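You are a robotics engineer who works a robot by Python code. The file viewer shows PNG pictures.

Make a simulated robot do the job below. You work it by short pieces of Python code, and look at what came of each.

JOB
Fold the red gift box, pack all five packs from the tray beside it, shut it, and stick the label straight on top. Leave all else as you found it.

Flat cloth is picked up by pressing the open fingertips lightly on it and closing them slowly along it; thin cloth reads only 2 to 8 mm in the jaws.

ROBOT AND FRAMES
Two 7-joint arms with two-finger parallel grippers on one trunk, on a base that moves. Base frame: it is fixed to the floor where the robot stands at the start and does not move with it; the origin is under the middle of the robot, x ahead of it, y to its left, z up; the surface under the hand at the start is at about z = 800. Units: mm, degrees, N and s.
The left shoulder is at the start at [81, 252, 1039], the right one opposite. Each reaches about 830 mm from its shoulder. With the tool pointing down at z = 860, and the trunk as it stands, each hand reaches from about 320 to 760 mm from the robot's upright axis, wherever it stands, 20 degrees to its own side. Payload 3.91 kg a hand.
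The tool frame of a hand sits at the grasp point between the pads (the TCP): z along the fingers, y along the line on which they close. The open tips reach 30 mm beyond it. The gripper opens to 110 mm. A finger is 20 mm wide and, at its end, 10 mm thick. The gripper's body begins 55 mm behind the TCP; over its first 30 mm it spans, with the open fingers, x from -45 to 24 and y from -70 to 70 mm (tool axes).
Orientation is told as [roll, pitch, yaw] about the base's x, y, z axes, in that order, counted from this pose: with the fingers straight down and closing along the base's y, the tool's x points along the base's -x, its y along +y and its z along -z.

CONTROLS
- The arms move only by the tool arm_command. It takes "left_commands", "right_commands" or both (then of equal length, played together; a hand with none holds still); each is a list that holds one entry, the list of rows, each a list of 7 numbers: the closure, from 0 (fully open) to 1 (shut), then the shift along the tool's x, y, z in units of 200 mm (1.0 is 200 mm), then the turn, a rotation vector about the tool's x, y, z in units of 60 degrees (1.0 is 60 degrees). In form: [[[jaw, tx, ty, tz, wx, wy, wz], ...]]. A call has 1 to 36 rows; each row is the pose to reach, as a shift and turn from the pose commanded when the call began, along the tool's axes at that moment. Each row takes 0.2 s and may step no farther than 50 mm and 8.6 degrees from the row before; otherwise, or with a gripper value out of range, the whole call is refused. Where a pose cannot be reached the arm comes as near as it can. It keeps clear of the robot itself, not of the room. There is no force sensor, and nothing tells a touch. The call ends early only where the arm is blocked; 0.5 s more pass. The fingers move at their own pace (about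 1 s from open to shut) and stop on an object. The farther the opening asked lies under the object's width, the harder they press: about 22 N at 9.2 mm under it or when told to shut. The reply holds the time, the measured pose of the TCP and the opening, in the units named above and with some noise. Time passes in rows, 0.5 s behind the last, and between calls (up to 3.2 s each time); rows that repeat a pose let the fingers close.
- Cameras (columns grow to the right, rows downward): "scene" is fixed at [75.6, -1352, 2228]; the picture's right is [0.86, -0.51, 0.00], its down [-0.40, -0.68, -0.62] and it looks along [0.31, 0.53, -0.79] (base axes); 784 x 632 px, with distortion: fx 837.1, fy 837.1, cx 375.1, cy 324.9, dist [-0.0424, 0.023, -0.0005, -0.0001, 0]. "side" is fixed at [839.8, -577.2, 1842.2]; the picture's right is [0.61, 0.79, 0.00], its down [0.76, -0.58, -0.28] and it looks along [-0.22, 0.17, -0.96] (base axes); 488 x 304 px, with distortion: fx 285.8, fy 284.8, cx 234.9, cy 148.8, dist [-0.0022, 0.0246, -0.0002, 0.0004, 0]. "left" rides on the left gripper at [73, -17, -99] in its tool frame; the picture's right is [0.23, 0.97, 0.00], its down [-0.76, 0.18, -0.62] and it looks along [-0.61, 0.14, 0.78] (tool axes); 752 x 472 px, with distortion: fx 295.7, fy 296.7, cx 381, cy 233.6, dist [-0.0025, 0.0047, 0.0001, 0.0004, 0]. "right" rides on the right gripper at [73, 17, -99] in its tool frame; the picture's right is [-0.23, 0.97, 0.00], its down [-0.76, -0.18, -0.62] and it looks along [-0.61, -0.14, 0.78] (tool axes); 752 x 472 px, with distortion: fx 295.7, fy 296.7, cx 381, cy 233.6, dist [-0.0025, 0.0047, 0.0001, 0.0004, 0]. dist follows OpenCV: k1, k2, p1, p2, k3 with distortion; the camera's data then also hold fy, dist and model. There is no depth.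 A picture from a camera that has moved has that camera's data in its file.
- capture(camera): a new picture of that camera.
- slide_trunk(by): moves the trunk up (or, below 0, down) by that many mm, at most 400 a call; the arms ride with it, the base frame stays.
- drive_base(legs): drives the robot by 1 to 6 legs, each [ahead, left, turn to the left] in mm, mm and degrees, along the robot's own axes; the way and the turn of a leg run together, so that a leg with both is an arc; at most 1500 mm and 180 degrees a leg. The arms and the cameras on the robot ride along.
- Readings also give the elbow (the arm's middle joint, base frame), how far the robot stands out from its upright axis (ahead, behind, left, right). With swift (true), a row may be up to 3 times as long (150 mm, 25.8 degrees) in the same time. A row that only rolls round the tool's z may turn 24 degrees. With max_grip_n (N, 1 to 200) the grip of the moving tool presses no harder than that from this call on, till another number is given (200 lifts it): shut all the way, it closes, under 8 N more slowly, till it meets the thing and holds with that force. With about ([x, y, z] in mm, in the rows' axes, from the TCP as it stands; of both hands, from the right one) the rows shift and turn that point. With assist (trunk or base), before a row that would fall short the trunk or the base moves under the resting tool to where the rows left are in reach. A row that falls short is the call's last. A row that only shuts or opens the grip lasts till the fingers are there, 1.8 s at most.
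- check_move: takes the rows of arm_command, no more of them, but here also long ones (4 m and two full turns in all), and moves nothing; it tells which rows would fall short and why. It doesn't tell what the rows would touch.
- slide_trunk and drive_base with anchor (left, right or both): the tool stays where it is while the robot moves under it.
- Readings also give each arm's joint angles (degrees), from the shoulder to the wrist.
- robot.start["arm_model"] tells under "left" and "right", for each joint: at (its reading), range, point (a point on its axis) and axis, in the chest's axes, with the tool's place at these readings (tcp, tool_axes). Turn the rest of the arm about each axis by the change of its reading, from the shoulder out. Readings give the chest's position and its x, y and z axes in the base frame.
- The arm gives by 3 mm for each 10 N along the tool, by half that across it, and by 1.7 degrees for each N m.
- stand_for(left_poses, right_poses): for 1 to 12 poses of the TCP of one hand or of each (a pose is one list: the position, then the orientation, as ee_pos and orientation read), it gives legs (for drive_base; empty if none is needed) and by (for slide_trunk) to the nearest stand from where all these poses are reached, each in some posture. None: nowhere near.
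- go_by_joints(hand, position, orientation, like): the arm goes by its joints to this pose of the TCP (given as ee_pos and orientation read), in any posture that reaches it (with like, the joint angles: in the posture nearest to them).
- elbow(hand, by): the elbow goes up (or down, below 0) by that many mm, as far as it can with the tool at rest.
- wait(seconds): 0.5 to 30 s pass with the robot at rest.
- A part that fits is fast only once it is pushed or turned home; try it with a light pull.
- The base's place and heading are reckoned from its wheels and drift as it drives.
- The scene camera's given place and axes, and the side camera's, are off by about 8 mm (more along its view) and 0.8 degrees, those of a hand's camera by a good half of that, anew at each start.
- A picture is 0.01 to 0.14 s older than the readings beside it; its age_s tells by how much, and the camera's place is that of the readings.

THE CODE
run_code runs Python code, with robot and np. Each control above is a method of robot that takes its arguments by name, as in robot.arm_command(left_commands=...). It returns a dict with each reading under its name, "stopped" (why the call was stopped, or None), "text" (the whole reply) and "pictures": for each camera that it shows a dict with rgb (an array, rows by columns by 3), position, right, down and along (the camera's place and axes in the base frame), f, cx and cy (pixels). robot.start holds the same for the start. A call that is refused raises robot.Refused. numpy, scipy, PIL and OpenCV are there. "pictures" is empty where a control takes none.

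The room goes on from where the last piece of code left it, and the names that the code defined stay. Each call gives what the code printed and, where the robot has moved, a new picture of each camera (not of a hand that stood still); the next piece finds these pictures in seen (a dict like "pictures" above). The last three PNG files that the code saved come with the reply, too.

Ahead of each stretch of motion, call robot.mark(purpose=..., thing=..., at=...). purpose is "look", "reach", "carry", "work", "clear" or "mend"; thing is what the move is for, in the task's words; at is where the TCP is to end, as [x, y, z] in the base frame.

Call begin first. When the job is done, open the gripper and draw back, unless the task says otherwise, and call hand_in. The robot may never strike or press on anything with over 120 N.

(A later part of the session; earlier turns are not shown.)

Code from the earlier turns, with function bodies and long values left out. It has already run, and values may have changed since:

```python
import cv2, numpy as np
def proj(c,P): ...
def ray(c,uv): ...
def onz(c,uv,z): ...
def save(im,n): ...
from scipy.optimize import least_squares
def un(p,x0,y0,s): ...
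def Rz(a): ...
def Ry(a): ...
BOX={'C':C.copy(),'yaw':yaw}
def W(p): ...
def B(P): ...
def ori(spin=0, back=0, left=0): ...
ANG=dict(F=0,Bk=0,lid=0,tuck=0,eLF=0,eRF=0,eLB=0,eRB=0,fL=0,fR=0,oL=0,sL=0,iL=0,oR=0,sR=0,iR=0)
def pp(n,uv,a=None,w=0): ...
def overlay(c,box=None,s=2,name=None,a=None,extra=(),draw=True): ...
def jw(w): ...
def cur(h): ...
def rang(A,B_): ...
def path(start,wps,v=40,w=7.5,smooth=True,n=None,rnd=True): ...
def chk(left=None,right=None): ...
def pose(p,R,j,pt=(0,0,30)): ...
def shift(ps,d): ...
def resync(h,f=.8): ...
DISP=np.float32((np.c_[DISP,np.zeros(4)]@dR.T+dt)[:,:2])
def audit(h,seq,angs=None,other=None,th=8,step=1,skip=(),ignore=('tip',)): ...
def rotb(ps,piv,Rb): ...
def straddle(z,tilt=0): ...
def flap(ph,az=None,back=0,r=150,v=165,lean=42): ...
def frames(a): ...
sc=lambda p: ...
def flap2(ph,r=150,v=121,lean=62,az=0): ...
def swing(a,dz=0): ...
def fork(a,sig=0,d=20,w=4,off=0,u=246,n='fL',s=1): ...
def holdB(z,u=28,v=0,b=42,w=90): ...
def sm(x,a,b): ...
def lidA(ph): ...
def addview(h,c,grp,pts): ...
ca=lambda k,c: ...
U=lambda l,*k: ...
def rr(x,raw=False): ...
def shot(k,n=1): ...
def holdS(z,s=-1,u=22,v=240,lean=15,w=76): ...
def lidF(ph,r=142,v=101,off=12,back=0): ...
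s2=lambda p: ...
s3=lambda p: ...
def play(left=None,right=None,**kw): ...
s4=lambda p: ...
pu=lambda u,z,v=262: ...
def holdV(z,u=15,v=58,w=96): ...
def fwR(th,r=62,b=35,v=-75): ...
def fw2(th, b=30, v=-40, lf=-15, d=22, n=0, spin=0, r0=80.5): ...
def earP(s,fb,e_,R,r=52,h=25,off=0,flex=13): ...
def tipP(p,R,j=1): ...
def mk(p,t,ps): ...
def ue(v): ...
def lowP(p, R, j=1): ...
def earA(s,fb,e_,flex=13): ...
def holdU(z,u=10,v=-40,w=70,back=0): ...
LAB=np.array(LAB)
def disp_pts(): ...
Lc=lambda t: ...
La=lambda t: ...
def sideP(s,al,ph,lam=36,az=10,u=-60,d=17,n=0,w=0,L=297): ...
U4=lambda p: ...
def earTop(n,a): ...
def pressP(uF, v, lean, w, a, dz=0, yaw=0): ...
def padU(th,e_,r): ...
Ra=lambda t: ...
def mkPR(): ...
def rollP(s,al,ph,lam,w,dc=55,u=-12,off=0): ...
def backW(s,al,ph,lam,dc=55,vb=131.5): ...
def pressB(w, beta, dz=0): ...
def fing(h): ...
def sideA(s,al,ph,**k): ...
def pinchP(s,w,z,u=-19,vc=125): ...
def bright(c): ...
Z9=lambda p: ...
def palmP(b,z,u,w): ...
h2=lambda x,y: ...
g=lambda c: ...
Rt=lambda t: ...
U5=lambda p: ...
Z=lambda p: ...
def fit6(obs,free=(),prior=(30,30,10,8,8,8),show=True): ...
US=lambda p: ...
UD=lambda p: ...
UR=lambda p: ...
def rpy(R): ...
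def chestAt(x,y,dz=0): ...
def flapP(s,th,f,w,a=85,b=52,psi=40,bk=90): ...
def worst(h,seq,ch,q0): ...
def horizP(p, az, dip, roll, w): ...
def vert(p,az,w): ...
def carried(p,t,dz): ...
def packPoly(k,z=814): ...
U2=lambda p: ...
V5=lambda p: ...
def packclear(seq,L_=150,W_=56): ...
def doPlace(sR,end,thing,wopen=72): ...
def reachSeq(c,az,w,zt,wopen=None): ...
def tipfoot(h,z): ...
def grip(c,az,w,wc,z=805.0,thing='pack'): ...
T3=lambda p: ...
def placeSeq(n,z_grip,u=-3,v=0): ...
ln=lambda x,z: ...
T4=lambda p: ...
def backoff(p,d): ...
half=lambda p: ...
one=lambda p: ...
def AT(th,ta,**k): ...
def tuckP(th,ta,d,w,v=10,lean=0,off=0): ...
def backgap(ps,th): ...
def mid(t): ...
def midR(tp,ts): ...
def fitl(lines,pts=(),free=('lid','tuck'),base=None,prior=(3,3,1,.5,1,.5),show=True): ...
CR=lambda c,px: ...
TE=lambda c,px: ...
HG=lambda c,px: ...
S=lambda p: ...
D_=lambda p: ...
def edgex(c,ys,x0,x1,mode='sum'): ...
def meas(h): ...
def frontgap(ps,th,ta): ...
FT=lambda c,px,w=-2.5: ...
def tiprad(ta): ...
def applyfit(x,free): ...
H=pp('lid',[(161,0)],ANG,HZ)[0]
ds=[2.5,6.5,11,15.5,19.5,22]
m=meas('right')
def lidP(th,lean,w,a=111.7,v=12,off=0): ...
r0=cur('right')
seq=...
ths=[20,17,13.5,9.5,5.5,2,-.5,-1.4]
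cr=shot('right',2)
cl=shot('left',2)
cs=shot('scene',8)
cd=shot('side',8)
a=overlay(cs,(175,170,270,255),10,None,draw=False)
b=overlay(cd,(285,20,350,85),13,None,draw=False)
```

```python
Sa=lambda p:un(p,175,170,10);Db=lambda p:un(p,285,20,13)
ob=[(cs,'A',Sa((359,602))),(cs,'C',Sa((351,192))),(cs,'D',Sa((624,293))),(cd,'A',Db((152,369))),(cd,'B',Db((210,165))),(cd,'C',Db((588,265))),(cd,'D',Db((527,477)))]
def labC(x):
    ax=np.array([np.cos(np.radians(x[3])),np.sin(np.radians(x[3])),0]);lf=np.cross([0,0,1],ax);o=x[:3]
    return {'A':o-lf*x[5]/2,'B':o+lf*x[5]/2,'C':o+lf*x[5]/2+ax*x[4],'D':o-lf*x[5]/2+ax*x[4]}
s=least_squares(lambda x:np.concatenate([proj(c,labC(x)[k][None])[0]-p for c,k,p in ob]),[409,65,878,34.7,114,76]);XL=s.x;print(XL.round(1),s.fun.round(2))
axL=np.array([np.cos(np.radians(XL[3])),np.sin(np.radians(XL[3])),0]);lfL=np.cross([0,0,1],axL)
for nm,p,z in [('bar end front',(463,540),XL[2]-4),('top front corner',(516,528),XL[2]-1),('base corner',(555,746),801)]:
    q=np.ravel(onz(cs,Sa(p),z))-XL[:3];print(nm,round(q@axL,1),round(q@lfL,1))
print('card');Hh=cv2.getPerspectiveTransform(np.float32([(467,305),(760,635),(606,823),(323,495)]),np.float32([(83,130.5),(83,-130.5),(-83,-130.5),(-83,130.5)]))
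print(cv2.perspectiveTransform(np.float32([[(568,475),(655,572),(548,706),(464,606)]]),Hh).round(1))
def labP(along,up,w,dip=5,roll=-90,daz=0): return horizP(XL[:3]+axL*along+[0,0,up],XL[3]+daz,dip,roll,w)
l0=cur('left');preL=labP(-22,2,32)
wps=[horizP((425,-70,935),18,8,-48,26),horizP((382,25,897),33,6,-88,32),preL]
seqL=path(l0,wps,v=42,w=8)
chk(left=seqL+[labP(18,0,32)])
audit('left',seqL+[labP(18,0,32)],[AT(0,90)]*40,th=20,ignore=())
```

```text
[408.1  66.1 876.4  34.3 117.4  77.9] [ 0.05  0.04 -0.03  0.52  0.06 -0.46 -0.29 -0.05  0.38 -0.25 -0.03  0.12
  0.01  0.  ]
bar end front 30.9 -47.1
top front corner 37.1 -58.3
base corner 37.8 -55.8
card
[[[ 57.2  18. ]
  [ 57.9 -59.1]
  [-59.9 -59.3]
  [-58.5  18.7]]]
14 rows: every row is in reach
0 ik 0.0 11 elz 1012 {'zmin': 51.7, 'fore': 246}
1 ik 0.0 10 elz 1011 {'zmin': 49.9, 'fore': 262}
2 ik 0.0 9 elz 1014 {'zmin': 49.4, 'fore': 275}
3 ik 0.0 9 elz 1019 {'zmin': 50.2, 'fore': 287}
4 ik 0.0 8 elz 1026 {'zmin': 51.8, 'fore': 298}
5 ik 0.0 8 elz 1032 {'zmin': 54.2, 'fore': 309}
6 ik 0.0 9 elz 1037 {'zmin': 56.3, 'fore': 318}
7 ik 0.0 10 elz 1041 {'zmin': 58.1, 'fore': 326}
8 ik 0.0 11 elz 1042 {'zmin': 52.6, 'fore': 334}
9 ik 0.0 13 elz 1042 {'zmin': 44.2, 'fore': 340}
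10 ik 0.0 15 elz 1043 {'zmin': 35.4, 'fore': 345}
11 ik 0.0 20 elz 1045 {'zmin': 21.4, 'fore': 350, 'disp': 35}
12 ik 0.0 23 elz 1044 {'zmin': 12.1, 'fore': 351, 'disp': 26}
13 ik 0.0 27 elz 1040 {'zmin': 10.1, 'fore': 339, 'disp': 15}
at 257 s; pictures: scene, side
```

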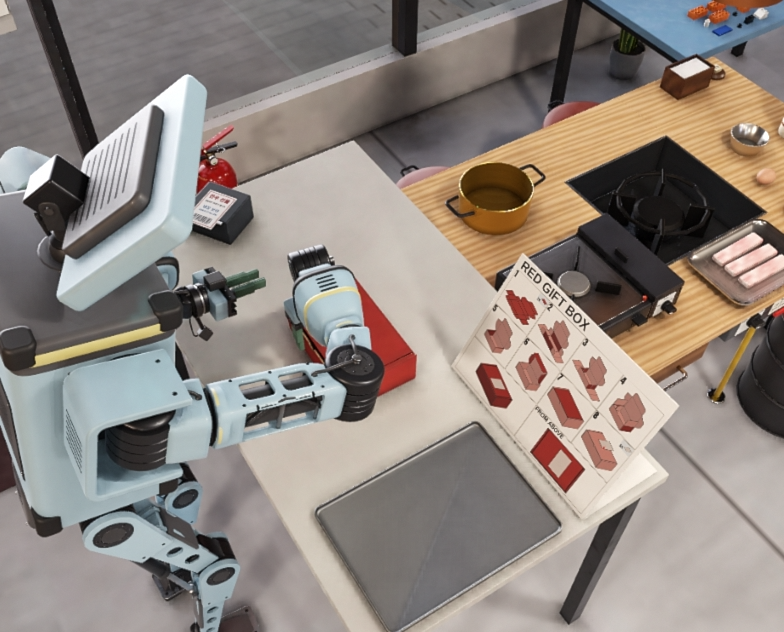

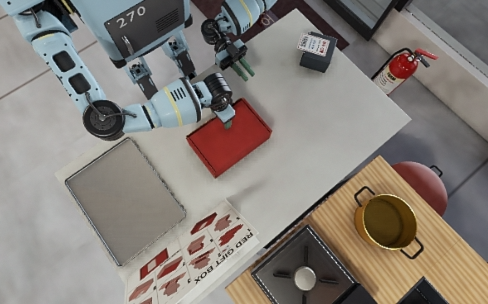

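```python
resync('left',.7)
l0=cur('left');preL=labP(-22,3,32)
seqL=path(l0,wps[:2]+[preL],v=42,w=8)
r0=cur('right');hov=tipP((35,-20,155),ori(90),1.0)
seqR=path(r0,[shift(r0,(0,0,28)),hov],v=24)
seqR=[(p[0],p[1],r0[2] if i<2 else p[2]) for i,p in enumerate(seqR)]
print(len(seqL),len(seqR),[B(p[0]).round() for p in seqR])
mk('reach','label',labP(19,0,32))
play(left=seqL,right=seqR)
cs=shot('scene',4);cr=shot('right',2);cl=shot('left',2);cd=shot('side',6)
LB=labC(XL);LBx=[[LB[k] for k in 'ABCDA']]
overlay(g(cl),None,1.5,'a.png',draw=False,extra=LBx)
overlay(g(cr),None,1.5,'b.png',a=AT(0,90))
overlay(g(cs),(250,220,450,430),5,'c.png',a=AT(0,90),draw=False)
```

```text
13 7 [array([-66.,  12., 121.]), array([-53.,   8., 139.]), array([-34.,   2., 151.]), array([-14.,  -5., 161.]), array([  7., -11., 171.]), array([ 27., -17., 181.]), array([ 35., -20., 185.])]
["left joints allow a turn about the tool's z of: [220.0, -130.0]", "right joints allow a turn about the tool's z of: [200.0, -140.0]"]
left box [-190.4  432.3   79.5] err(box axes) [1.1 1.6 1.5] rot [-0.2 -0.  -0.3] w 32.6 q [  51   68 -113  121  -46 -108   44] elb [ 176  153 1118]
right box [ 36.1 -21.2 184.3] err(box axes) [ 1.1 -1.2 -0.7] rot [ 0.3 -0.1  0.1] w 0.0 q [ 94   8 -86  71  81 -89 -28] elb [ 426 -671 1188]
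t 260.9 stopped None
at 261 s; pictures: scene, right, left, side, a.png, b.png, c.png
```

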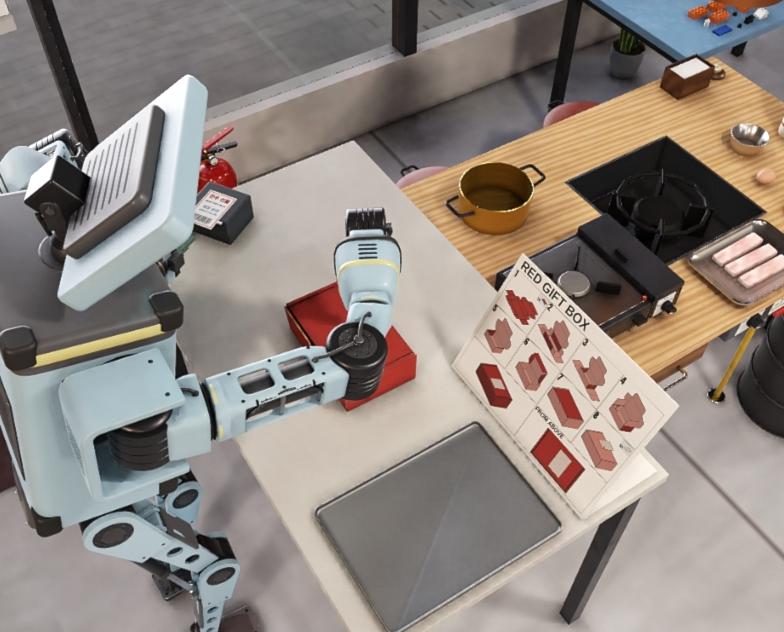

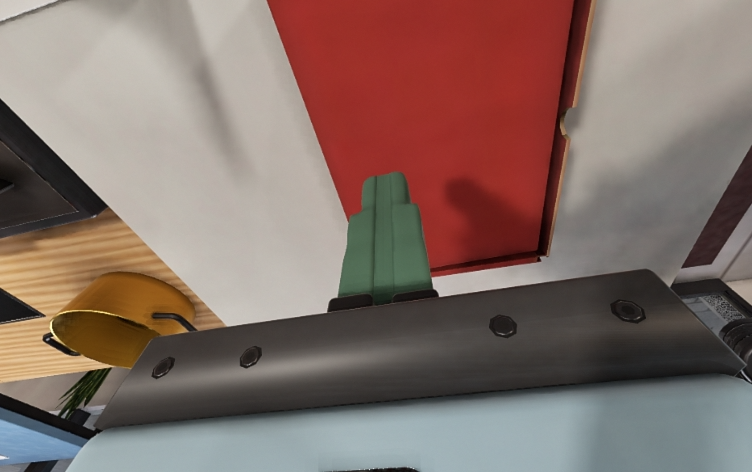

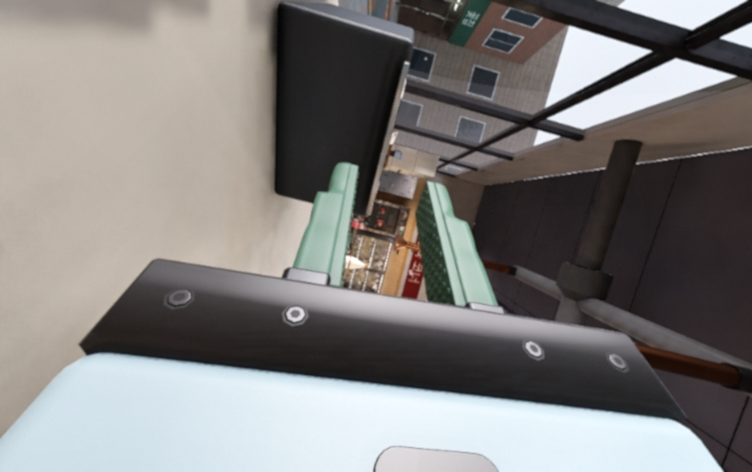

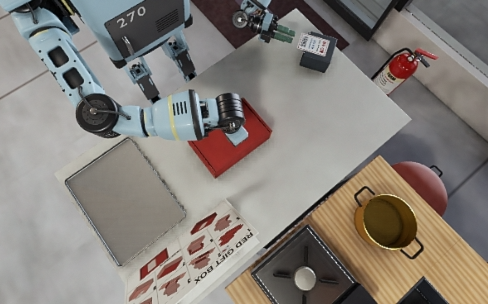

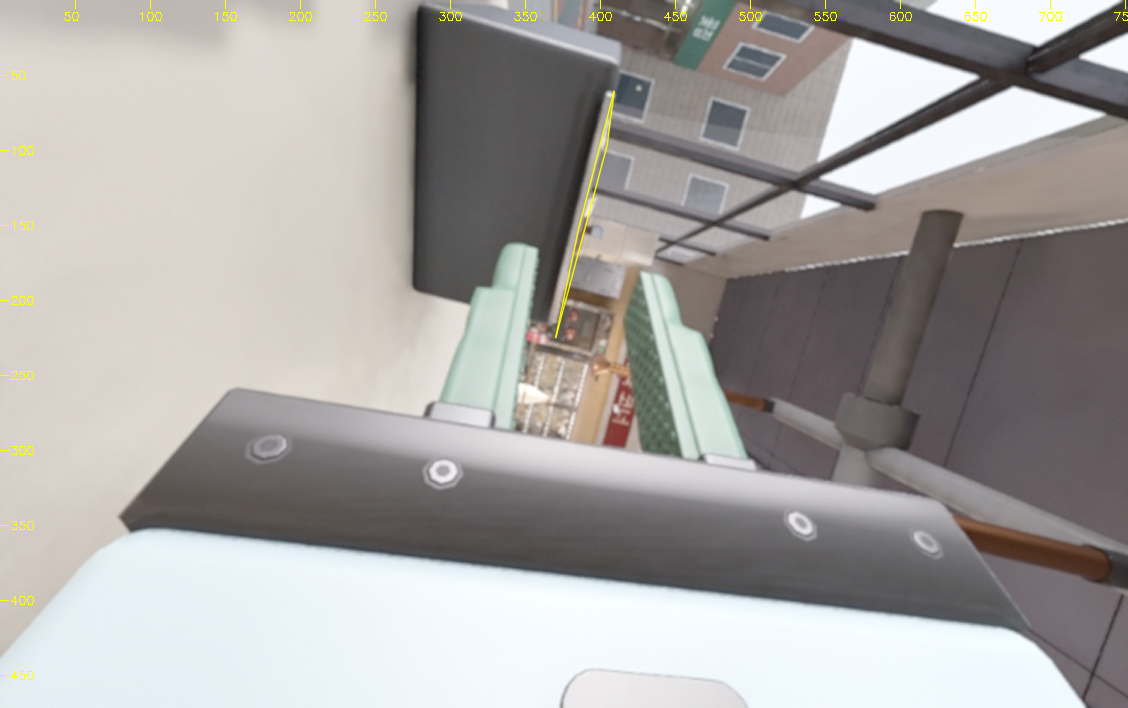

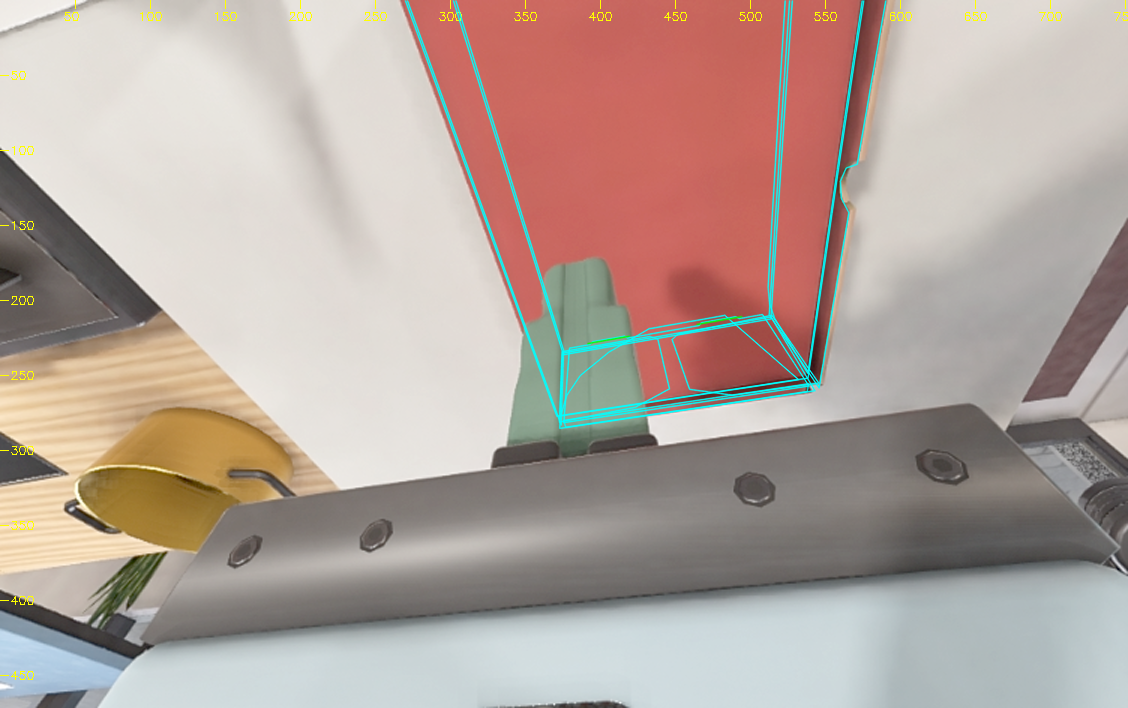

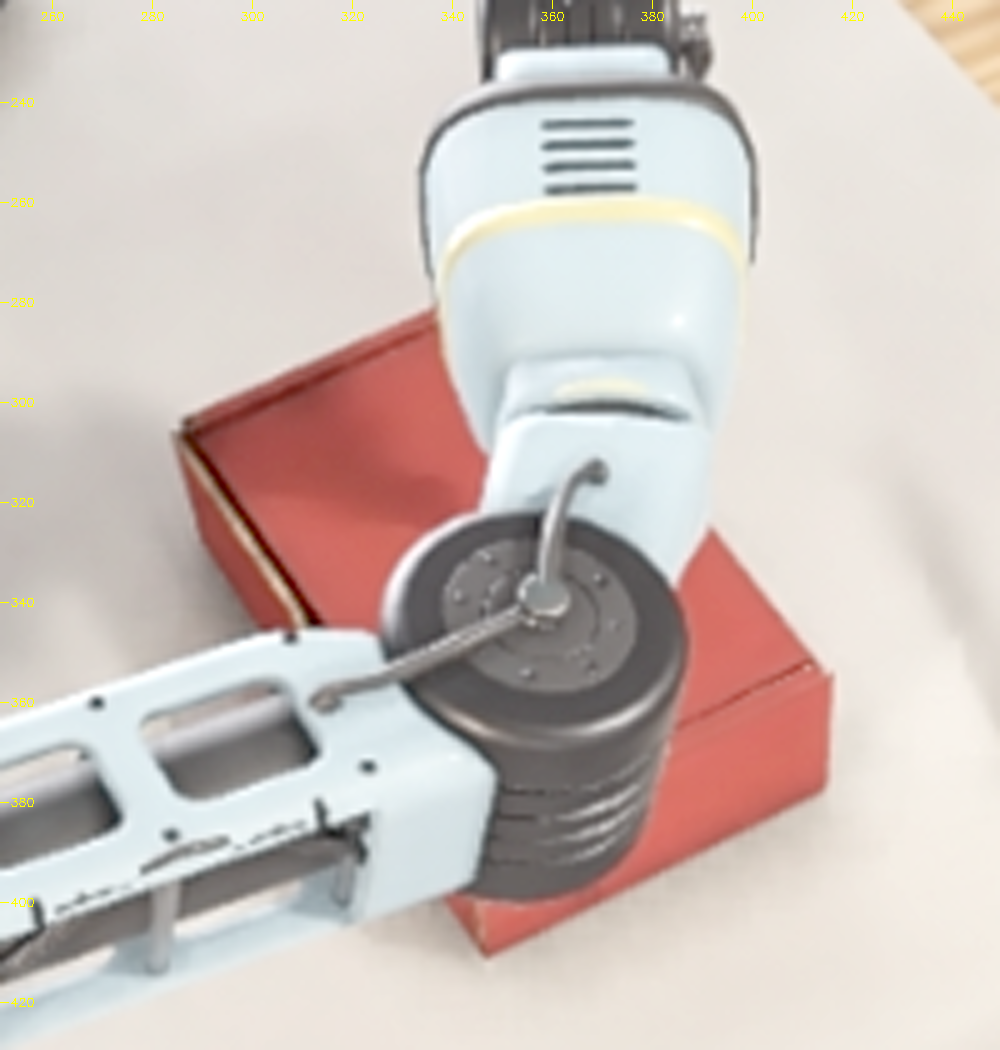

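```python
a=overlay(cl,(340,40,450,250),5,None,draw=False);b=overlay(cl,(340,40,450,250),5,None,draw=False,extra=LBx)
save(np.hstack([a,b]),'a.png')
m=meas('left');ft=[m[0]+m[1]@[a_,16.3,z_] for a_,z_ in [(10,-20),(10,30),(-10,30),(-10,-20)]]
overlay(cd,(255,10,350,85),10,'b.png',draw=False,extra=LBx+[ft])
q=m[0]+m[1]@[0,0,30]-XL[:3];print(q@axL,q@lfL,q[2],cl['position'])
```

```text
-20.226783921127716 0.6213445647275752 4.453439150956683 [242.5   41.27 871.51]
at 261 s; pictures: a.png, b.png
```

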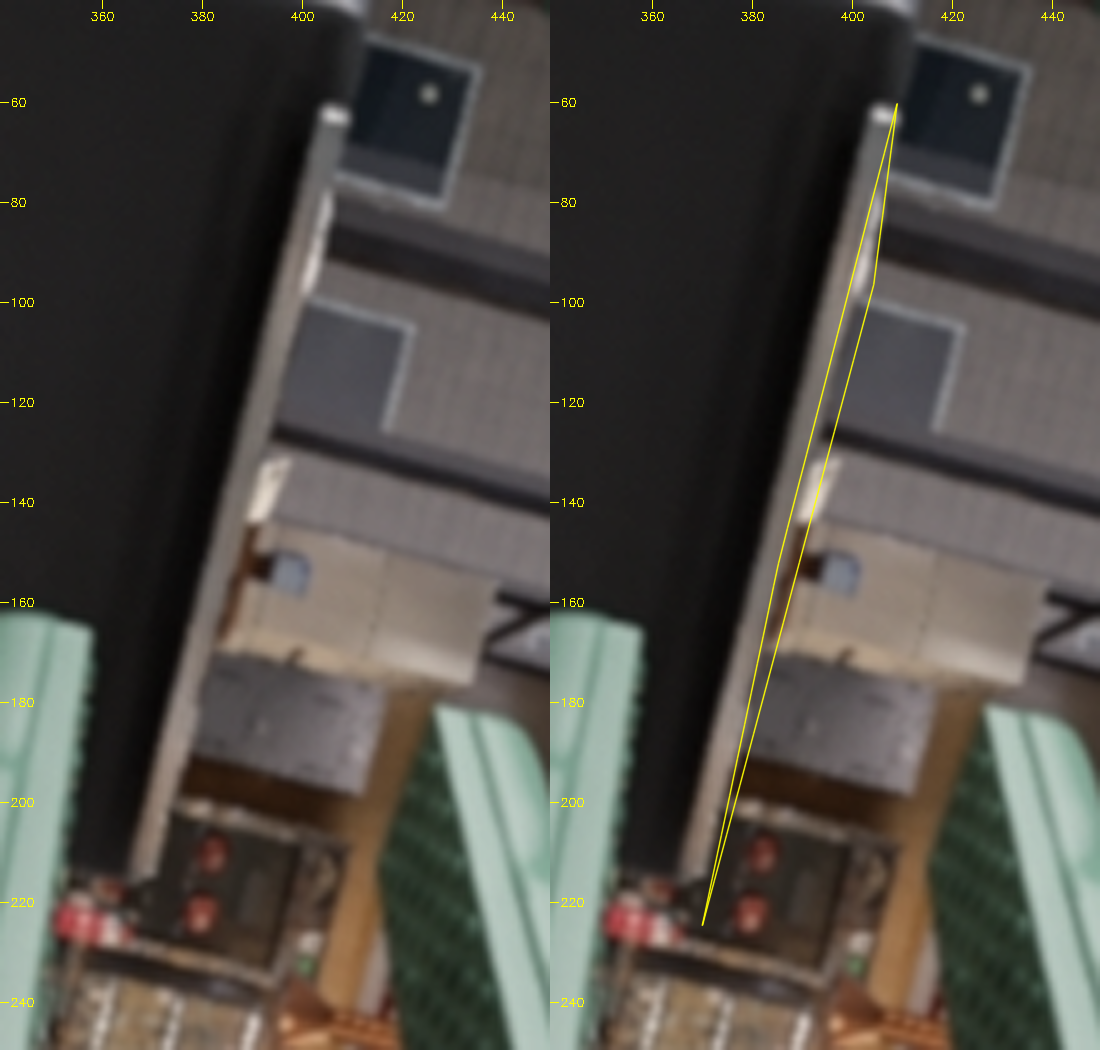

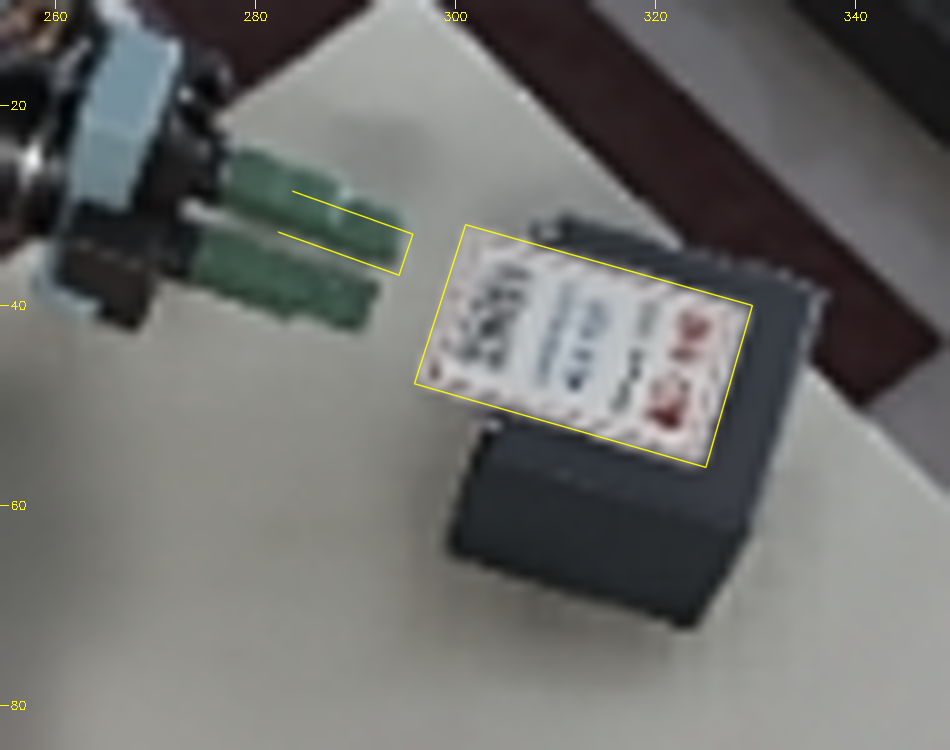

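```python
for nm,p,z in [('base right',(275,191),801),('base left',(278,4),801)]:
    q=np.ravel(onz(cl,p,z))-XL[:3];print(nm,round(q@axL,1),round(q@lfL,1))
for nm,p in [('bar L',(407,62)),('bar R',(368,214)),('lab L?',(405,78)),('top L corner',(413,40))]:
    d=np.ravel(ray(cl,p));o=cl['position']-XL[:3]
    for al in (31,35,38):
        t=(al-o@axL)/(d@axL);q=o+t*d;print(nm,al,round(q@lfL,1),round(q[2],1),end=' | ')
    print()
c8=shot('left',8)
im=overlay(c8,(350,60,430,250),6,None,draw=False).astype(float)
save(np.clip((im/255)**.5*300,0,255).astype(np.uint8),'a.png')
```

```text
base right 39.4 -59.0
base left 39.9 56.6
bar L 31 48.8 -2.3 | bar L 35 48.3 -2.3 | bar L 38 47.9 -2.2 | 
bar R 31 -52.9 -2.5 | bar R 35 -55.6 -2.4 | bar R 38 -57.7 -2.4 | 
lab L? 31 41.2 -1.2 | lab L? 35 40.5 -1.1 | lab L? 38 40.0 -1.1 | 
top L corner 31 59.0 -2.1 | top L corner 35 58.7 -2.1 | top L corner 38 58.5 -2.0 |
at 261 s; pictures: a.png
```

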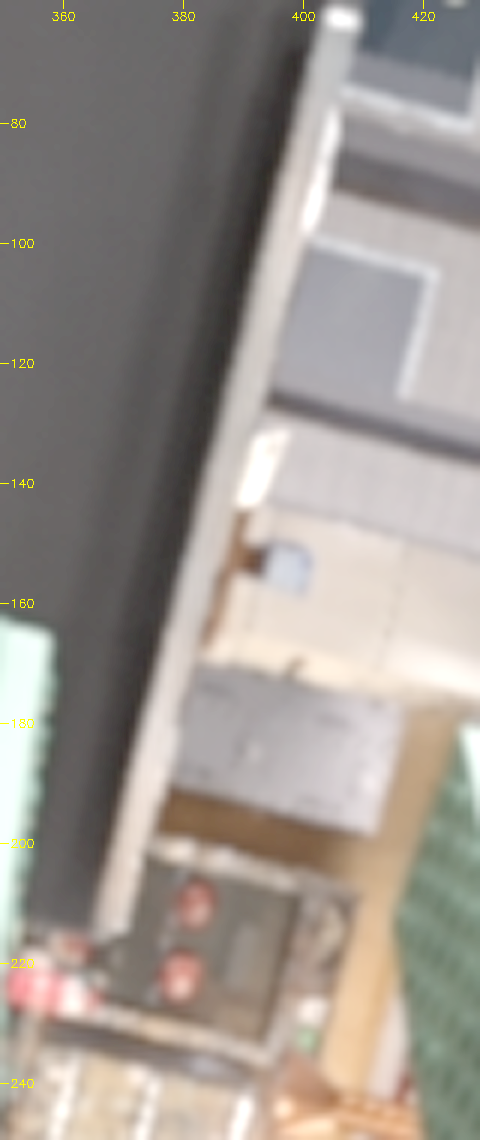

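```python
XL[:3]+=axL*1.5-lfL*1.2+[0,0,-1.4]
resync('left',.8)
gL=labP(19.5,.5,0)
seq=[labP(-6,1.5,26),labP(9,.8,22),labP(17,.5,18),labP(19.5,.5,14),gL]
mk('reach','label',gL)
play(left=seq)
m=meas('left');q=m[0]+m[1]@[0,0,30]-XL[:3];print(q@axL,q@lfL,q[2])
cs=shot('scene',4);cl=shot('left',3);cd=shot('side',6)
LB=labC(XL);LBx=[[LB[k] for k in 'ABCDA']]
overlay(g(cl),(300,0,480,300),4,'a.png',draw=False)
overlay(cd,(255,10,350,85),10,'b.png',draw=False)
overlay(cs,(160,170,270,265),8,'c.png',draw=False)
```

```text
["left joints allow a turn about the tool's z of: [230.0, -130.0]"]
left box [-155.3  453.4   74.8] err(box axes) [-0.4 -0.1  0.7] rot [ 0.4 -0.6  0.2] w 0.0 q [  54   69 -110  116  -43 -102   46] elb [ 180  150 1119]
right box [ 35.7 -21.5 184.2] err(box axes) [ 0.7 -1.5 -0.8] rot [ 0.3 -0.1  0.1] w 0.0 q [ 94   8 -86  71  81 -89 -28] elb [ 426 -671 1188]
t 262.6 stopped None
19.172690497505894 0.26399261957700265 1.5708900049256727
at 263 s; pictures: scene, left, side, a.png, b.png, c.png
```

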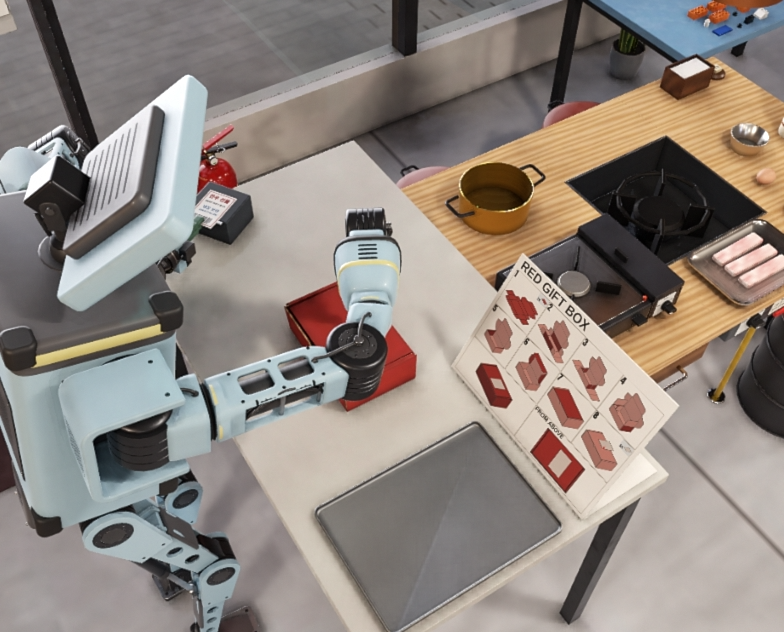

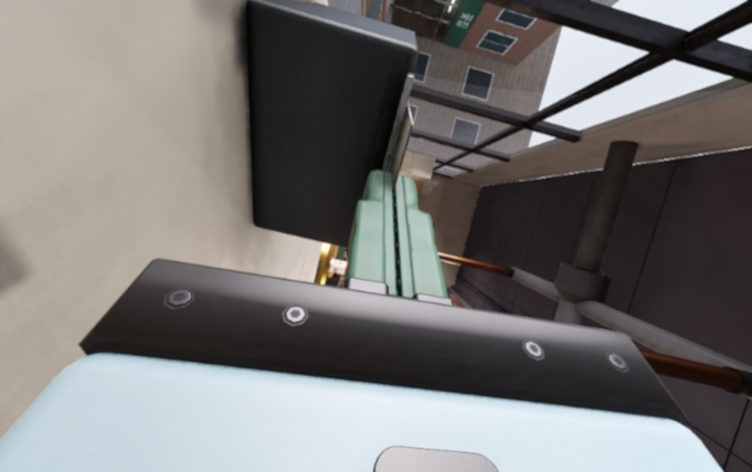

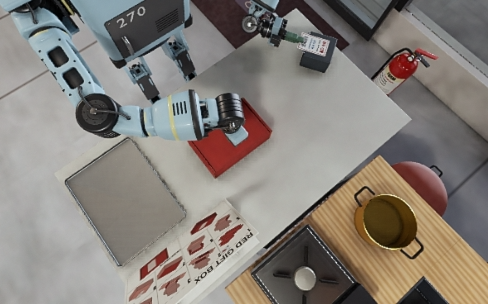

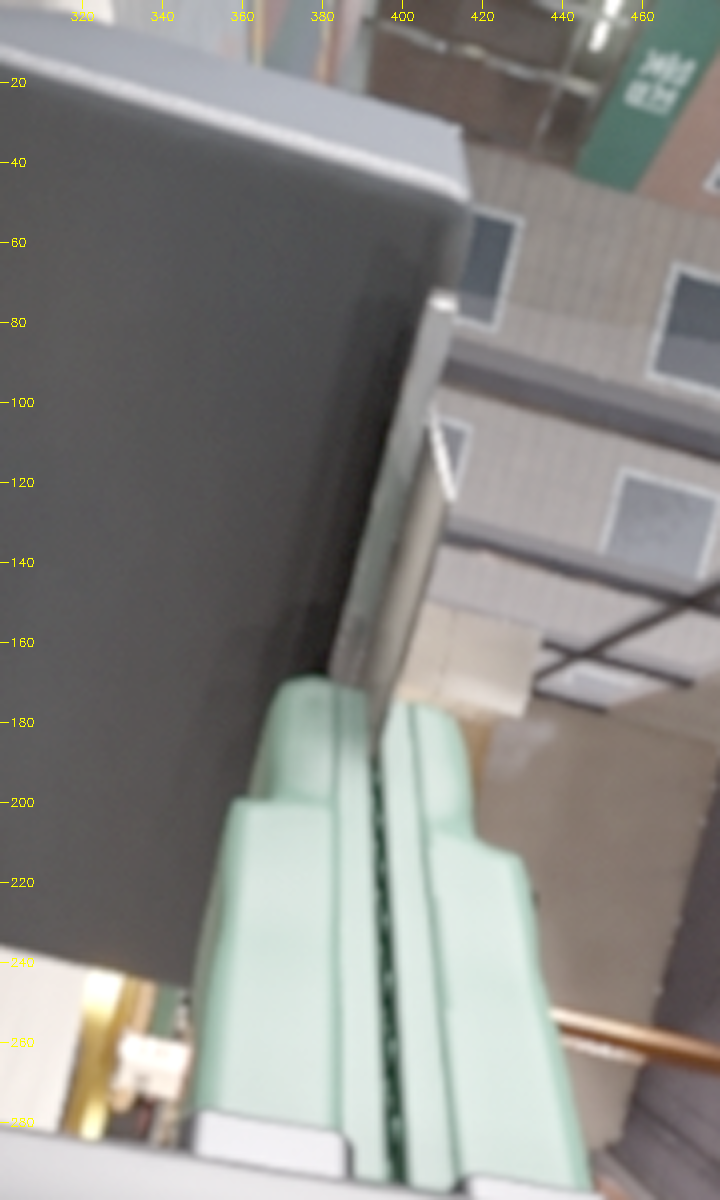

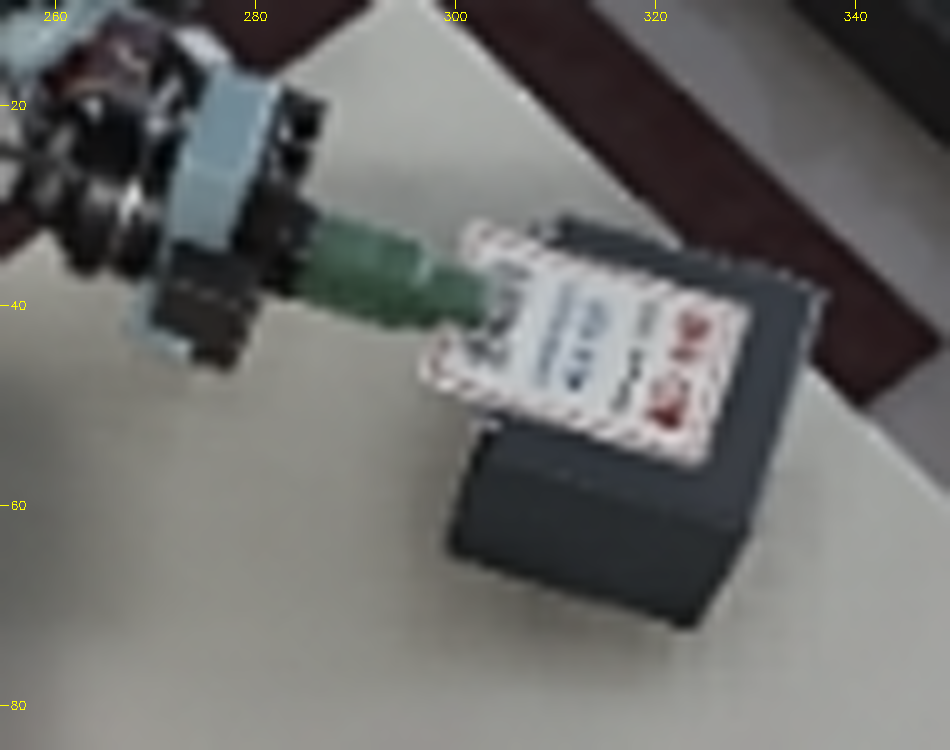

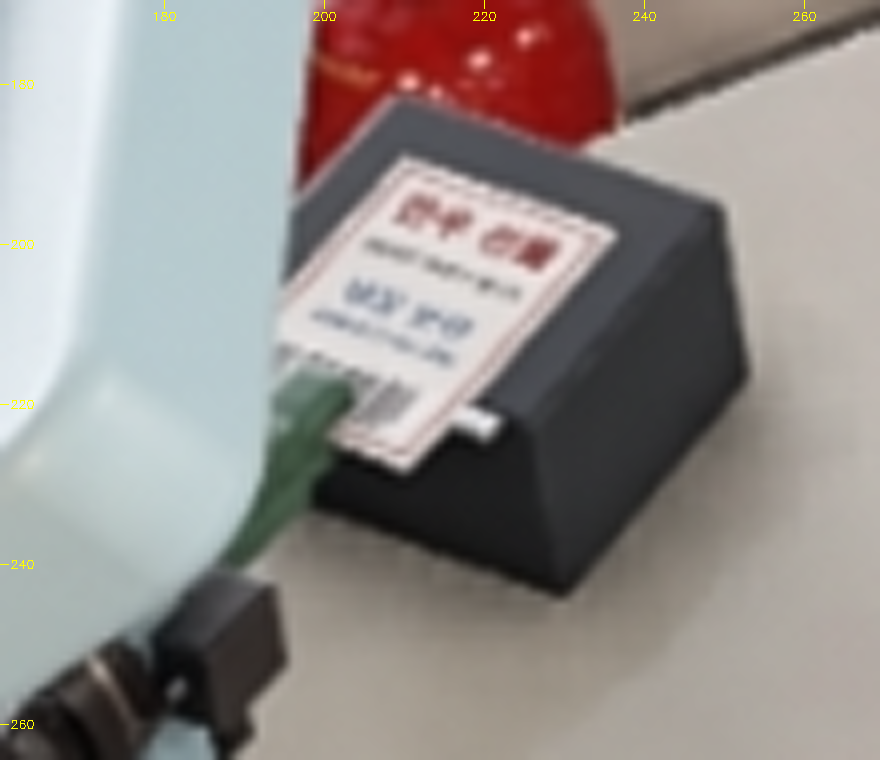

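```python
l0=cur('left')
def mv(p,al,up,lf=0): return (p[0]+axL*al+lfL*lf+[0,0,up],p[1],p[2])
seq=[mv(l0,-2,3),mv(l0,-7,8),mv(l0,-14,14),mv(l0,-18,17)]
mk('carry','label',horizP(W((-38,-20,97)),BOX['yaw'],10,-90,0))
play(left=seq)
cs=shot('scene',4);cl=shot('left',3);cd=shot('side',6)
overlay(g(cl),(300,0,480,300),4,'a.png',draw=False)
overlay(cd,(255,10,350,85),10,'b.png',draw=False)
overlay(cs,(160,170,270,265),8,'c.png',draw=False)
```

```text
["left joints allow a turn about the tool's z of: [220.0, -130.0]"]
left box [-169.1  443.4   88.4] err(box axes) [ 0.9 -0.2 -2.7] rot [ 0.1 -0.   0.2] w 0.0 q [  53   70 -111  121  -44 -104   43] elb [ 173  157 1124]
right box [ 36.1 -20.9 184. ] err(box axes) [ 1.1 -0.9 -1. ] rot [ 0.3 -0.1  0.1] w 0.0 q [ 94   8 -86  71  81 -89 -28] elb [ 426 -671 1188]
t 263.9 stopped None
at 264 s; pictures: scene, left, side, a.png, b.png, c.png
```

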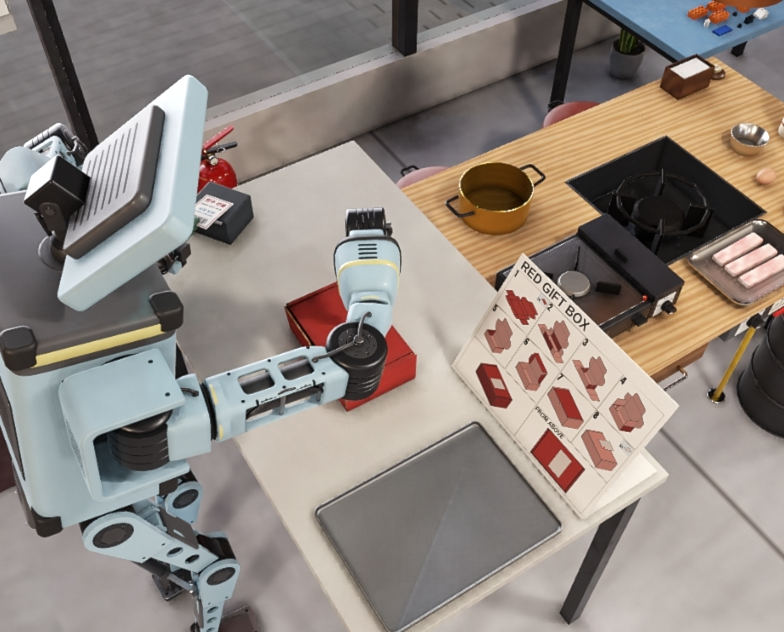

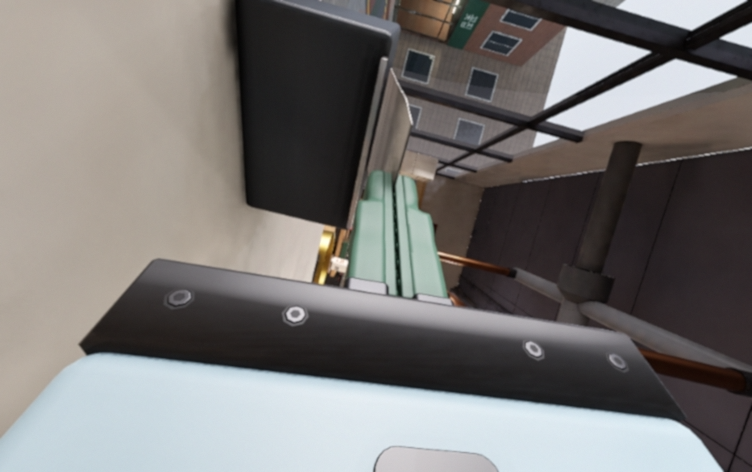

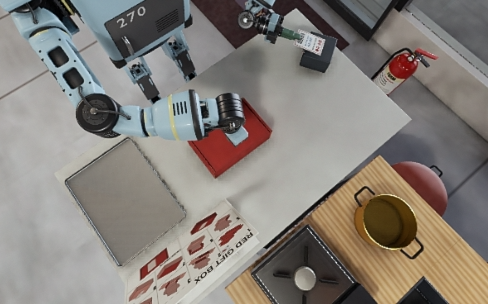

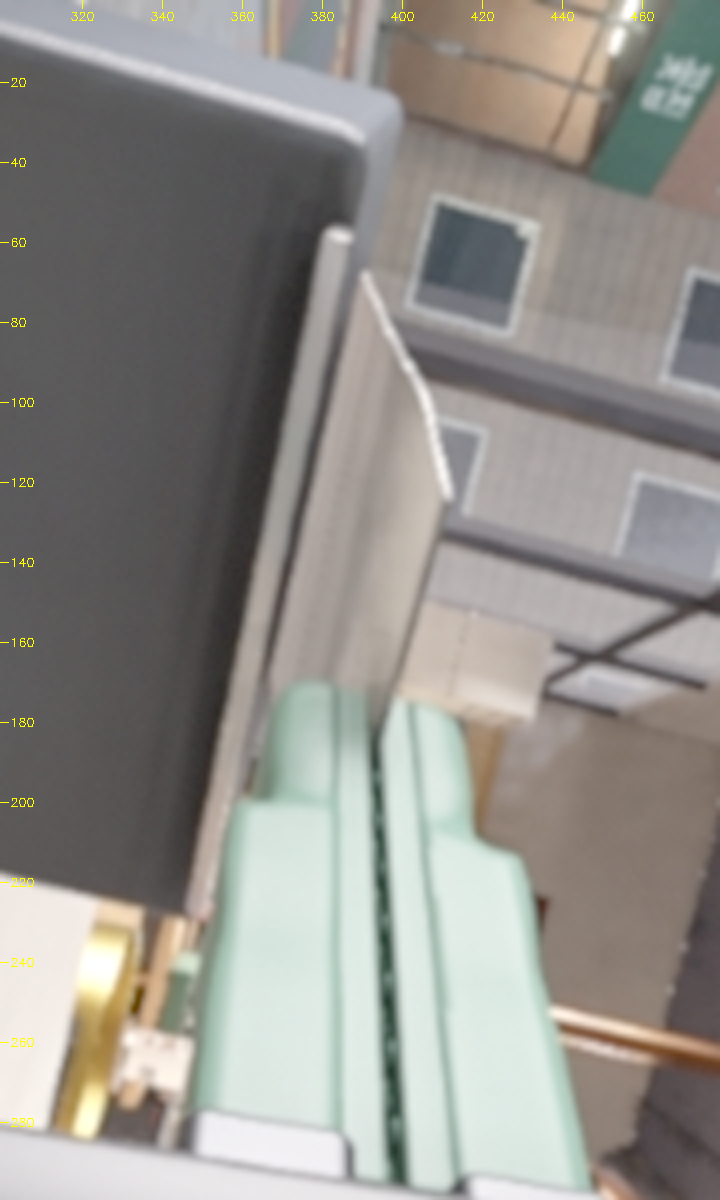

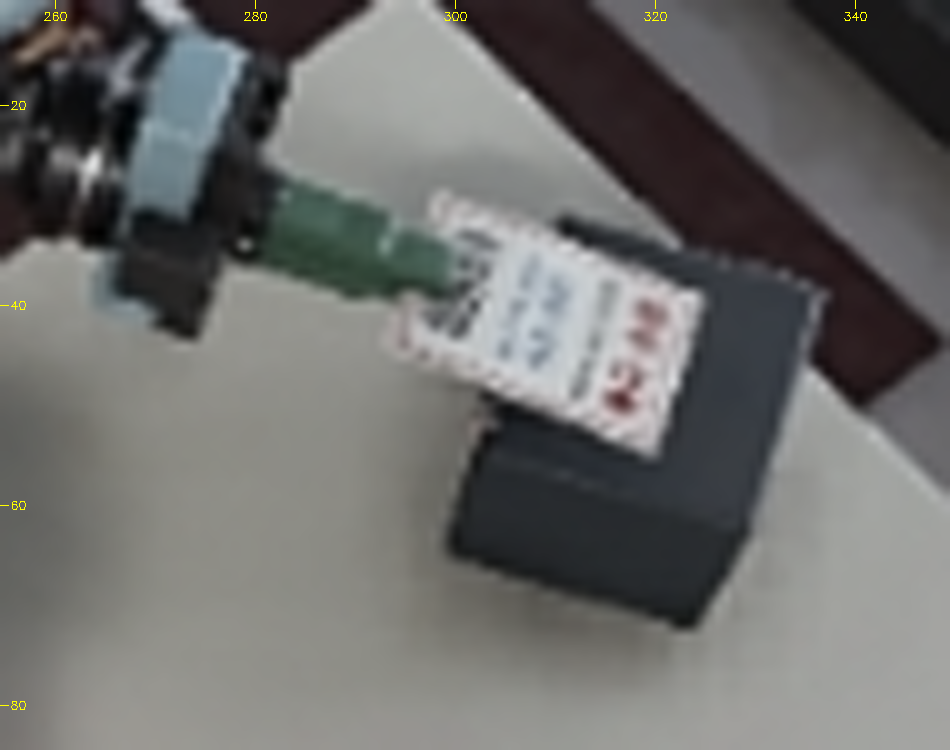

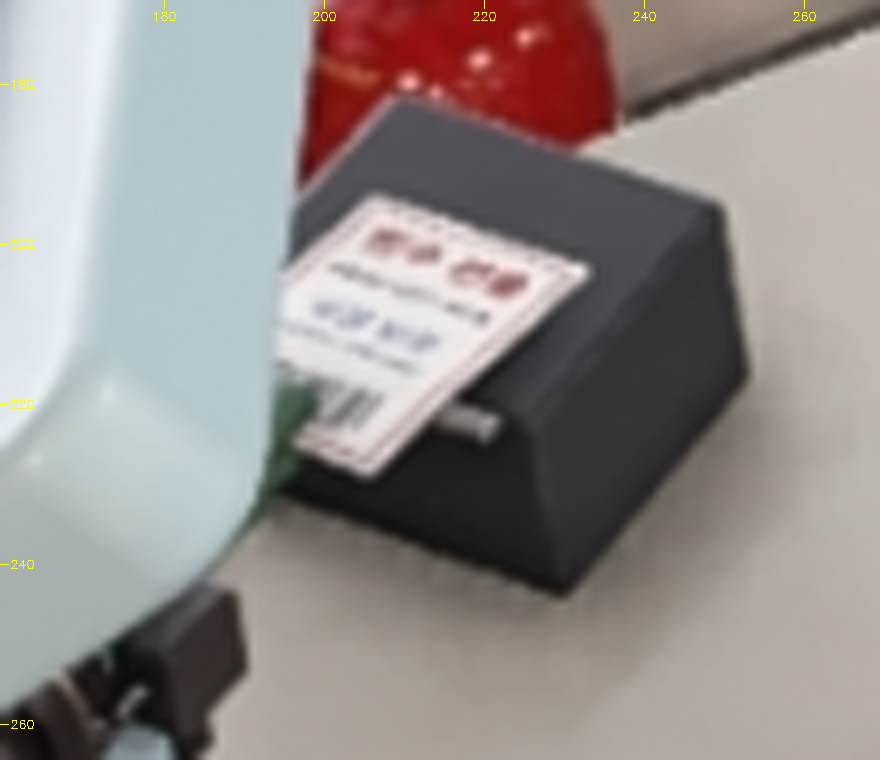

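```python
l0=cur('left')
def lidL(u,v,z,dip=6,daz=0,w=0,roll=-90): return horizP(W((u,v,z)),BOX['yaw']+daz,dip,roll,w)
hovL=lidL(-37,-20,126)
wps=[horizP((408,45,925),31,5,-90,0),horizP((455,-130,942),15,5,-90,0),horizP((515,-330,938),3,6,-90,0),hovL]
seqL=path(l0,wps,v=44,w=7)
chk(left=seqL+[lidL(-37,-20,97,10)])
audit('left',seqL+[lidL(-37,-20,97,10)],[AT(0,90)]*40,other=cur('right'),th=25,ignore=())
```

```text
14 rows: every row is in reach
0 ik 0.0 18 elz 1109 {'zmin': 46.3, 'fore': 340, 'disp': 26}
1 ik 0.0 14 elz 1080 {'zmin': 60.7, 'fore': 333}
2 ik 0.0 12 elz 1045 {'zmin': 65.8, 'fore': 317}
3 ik 0.0 12 elz 1015 {'zmin': 69.8, 'fore': 299}
4 ik 0.1 12 elz 992 {'zmin': 73.3, 'fore': 279}
5 ik 0.0 13 elz 969 {'zmin': 74.9, 'fore': 256}
6 ik 0.0 15 elz 949 {'zmin': 75.0, 'fore': 234}
7 ik 0.0 18 elz 933 {'zmin': 74.5, 'fore': 212}
8 ik 0.0 22 elz 922 {'zmin': 74.0, 'fore': 193}
9 ik 0.0 26 elz 914 {'zmin': 73.1, 'fore': 177}
10 ik 0.0 32 elz 910 {'zmin': 70.7, 'fore': 167}
11 ik 0.0 30 elz 909 {'zmin': 66.9, 'fore': 160}
12 ik 0.0 28 elz 910 {'zmin': 65.3, 'fore': 157}
13 ik 0.0 28 elz 909 {'tip-:F': 23.3, 'fin-:F': 10.2, 'tip+:lid': 18.6, 'fin+:lid': 23.2, 'tip-:lid': 8.7, 'fin-:lid': 8.2, 'tip-:tuck': 18.1, 'fin-:tuck': 9.8, 'zmin': 42.8, 'fore': 153}
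at 264 s; pictures: scene, side
```

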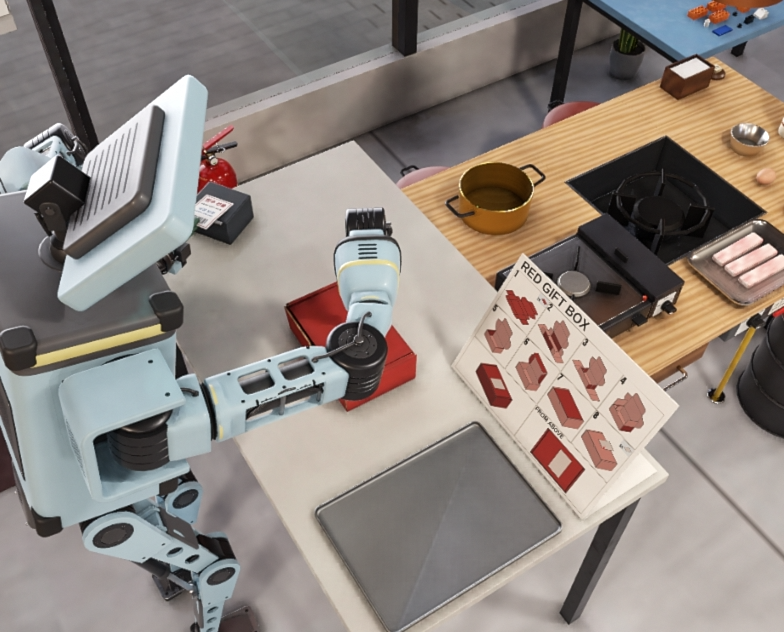

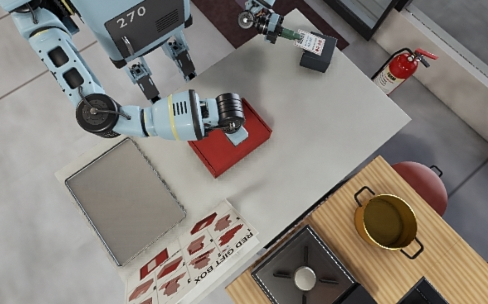

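```python
hovL=lidL(-37,-20,134)
wps=[horizP((408,45,930),31,4,-90,0),horizP((455,-130,948),15,4,-90,0),horizP((515,-330,944),3,5,-90,0),hovL]
seqL=path(l0,wps,v=44,w=7)
mk('carry','label',lidL(-37,-20,97,10))
play(left=seqL)
cs=shot('scene',4);cl=shot('left',3);cd=shot('side',6);cr=shot('right',3)
overlay(g(cl),None,1.5,'a.png',draw=False)
overlay(cr,None,1.5,'b.png',draw=False)
```

```text
["left joints allow a turn about the tool's z of: [230.0, -190.0]"]
left box [-63.1 -22.6 132.6] err(box axes) [ 3.7 -2.6 -4.5] rot [ 0.1  0.2 -0.1] w 0.0 q [ 54  12 -95 104 -43 -95   2] elb [ 311 -109  988]
right box [ 36.1 -20.7 183.9] err(box axes) [ 1.1 -0.7 -1.1] rot [ 0.3 -0.1  0.1] w 0.0 q [ 93   8 -86  70  81 -89 -28] elb [ 429 -670 1188]
t 267.1 stopped None
at 267 s; pictures: scene, left, side, a.png, b.png
```

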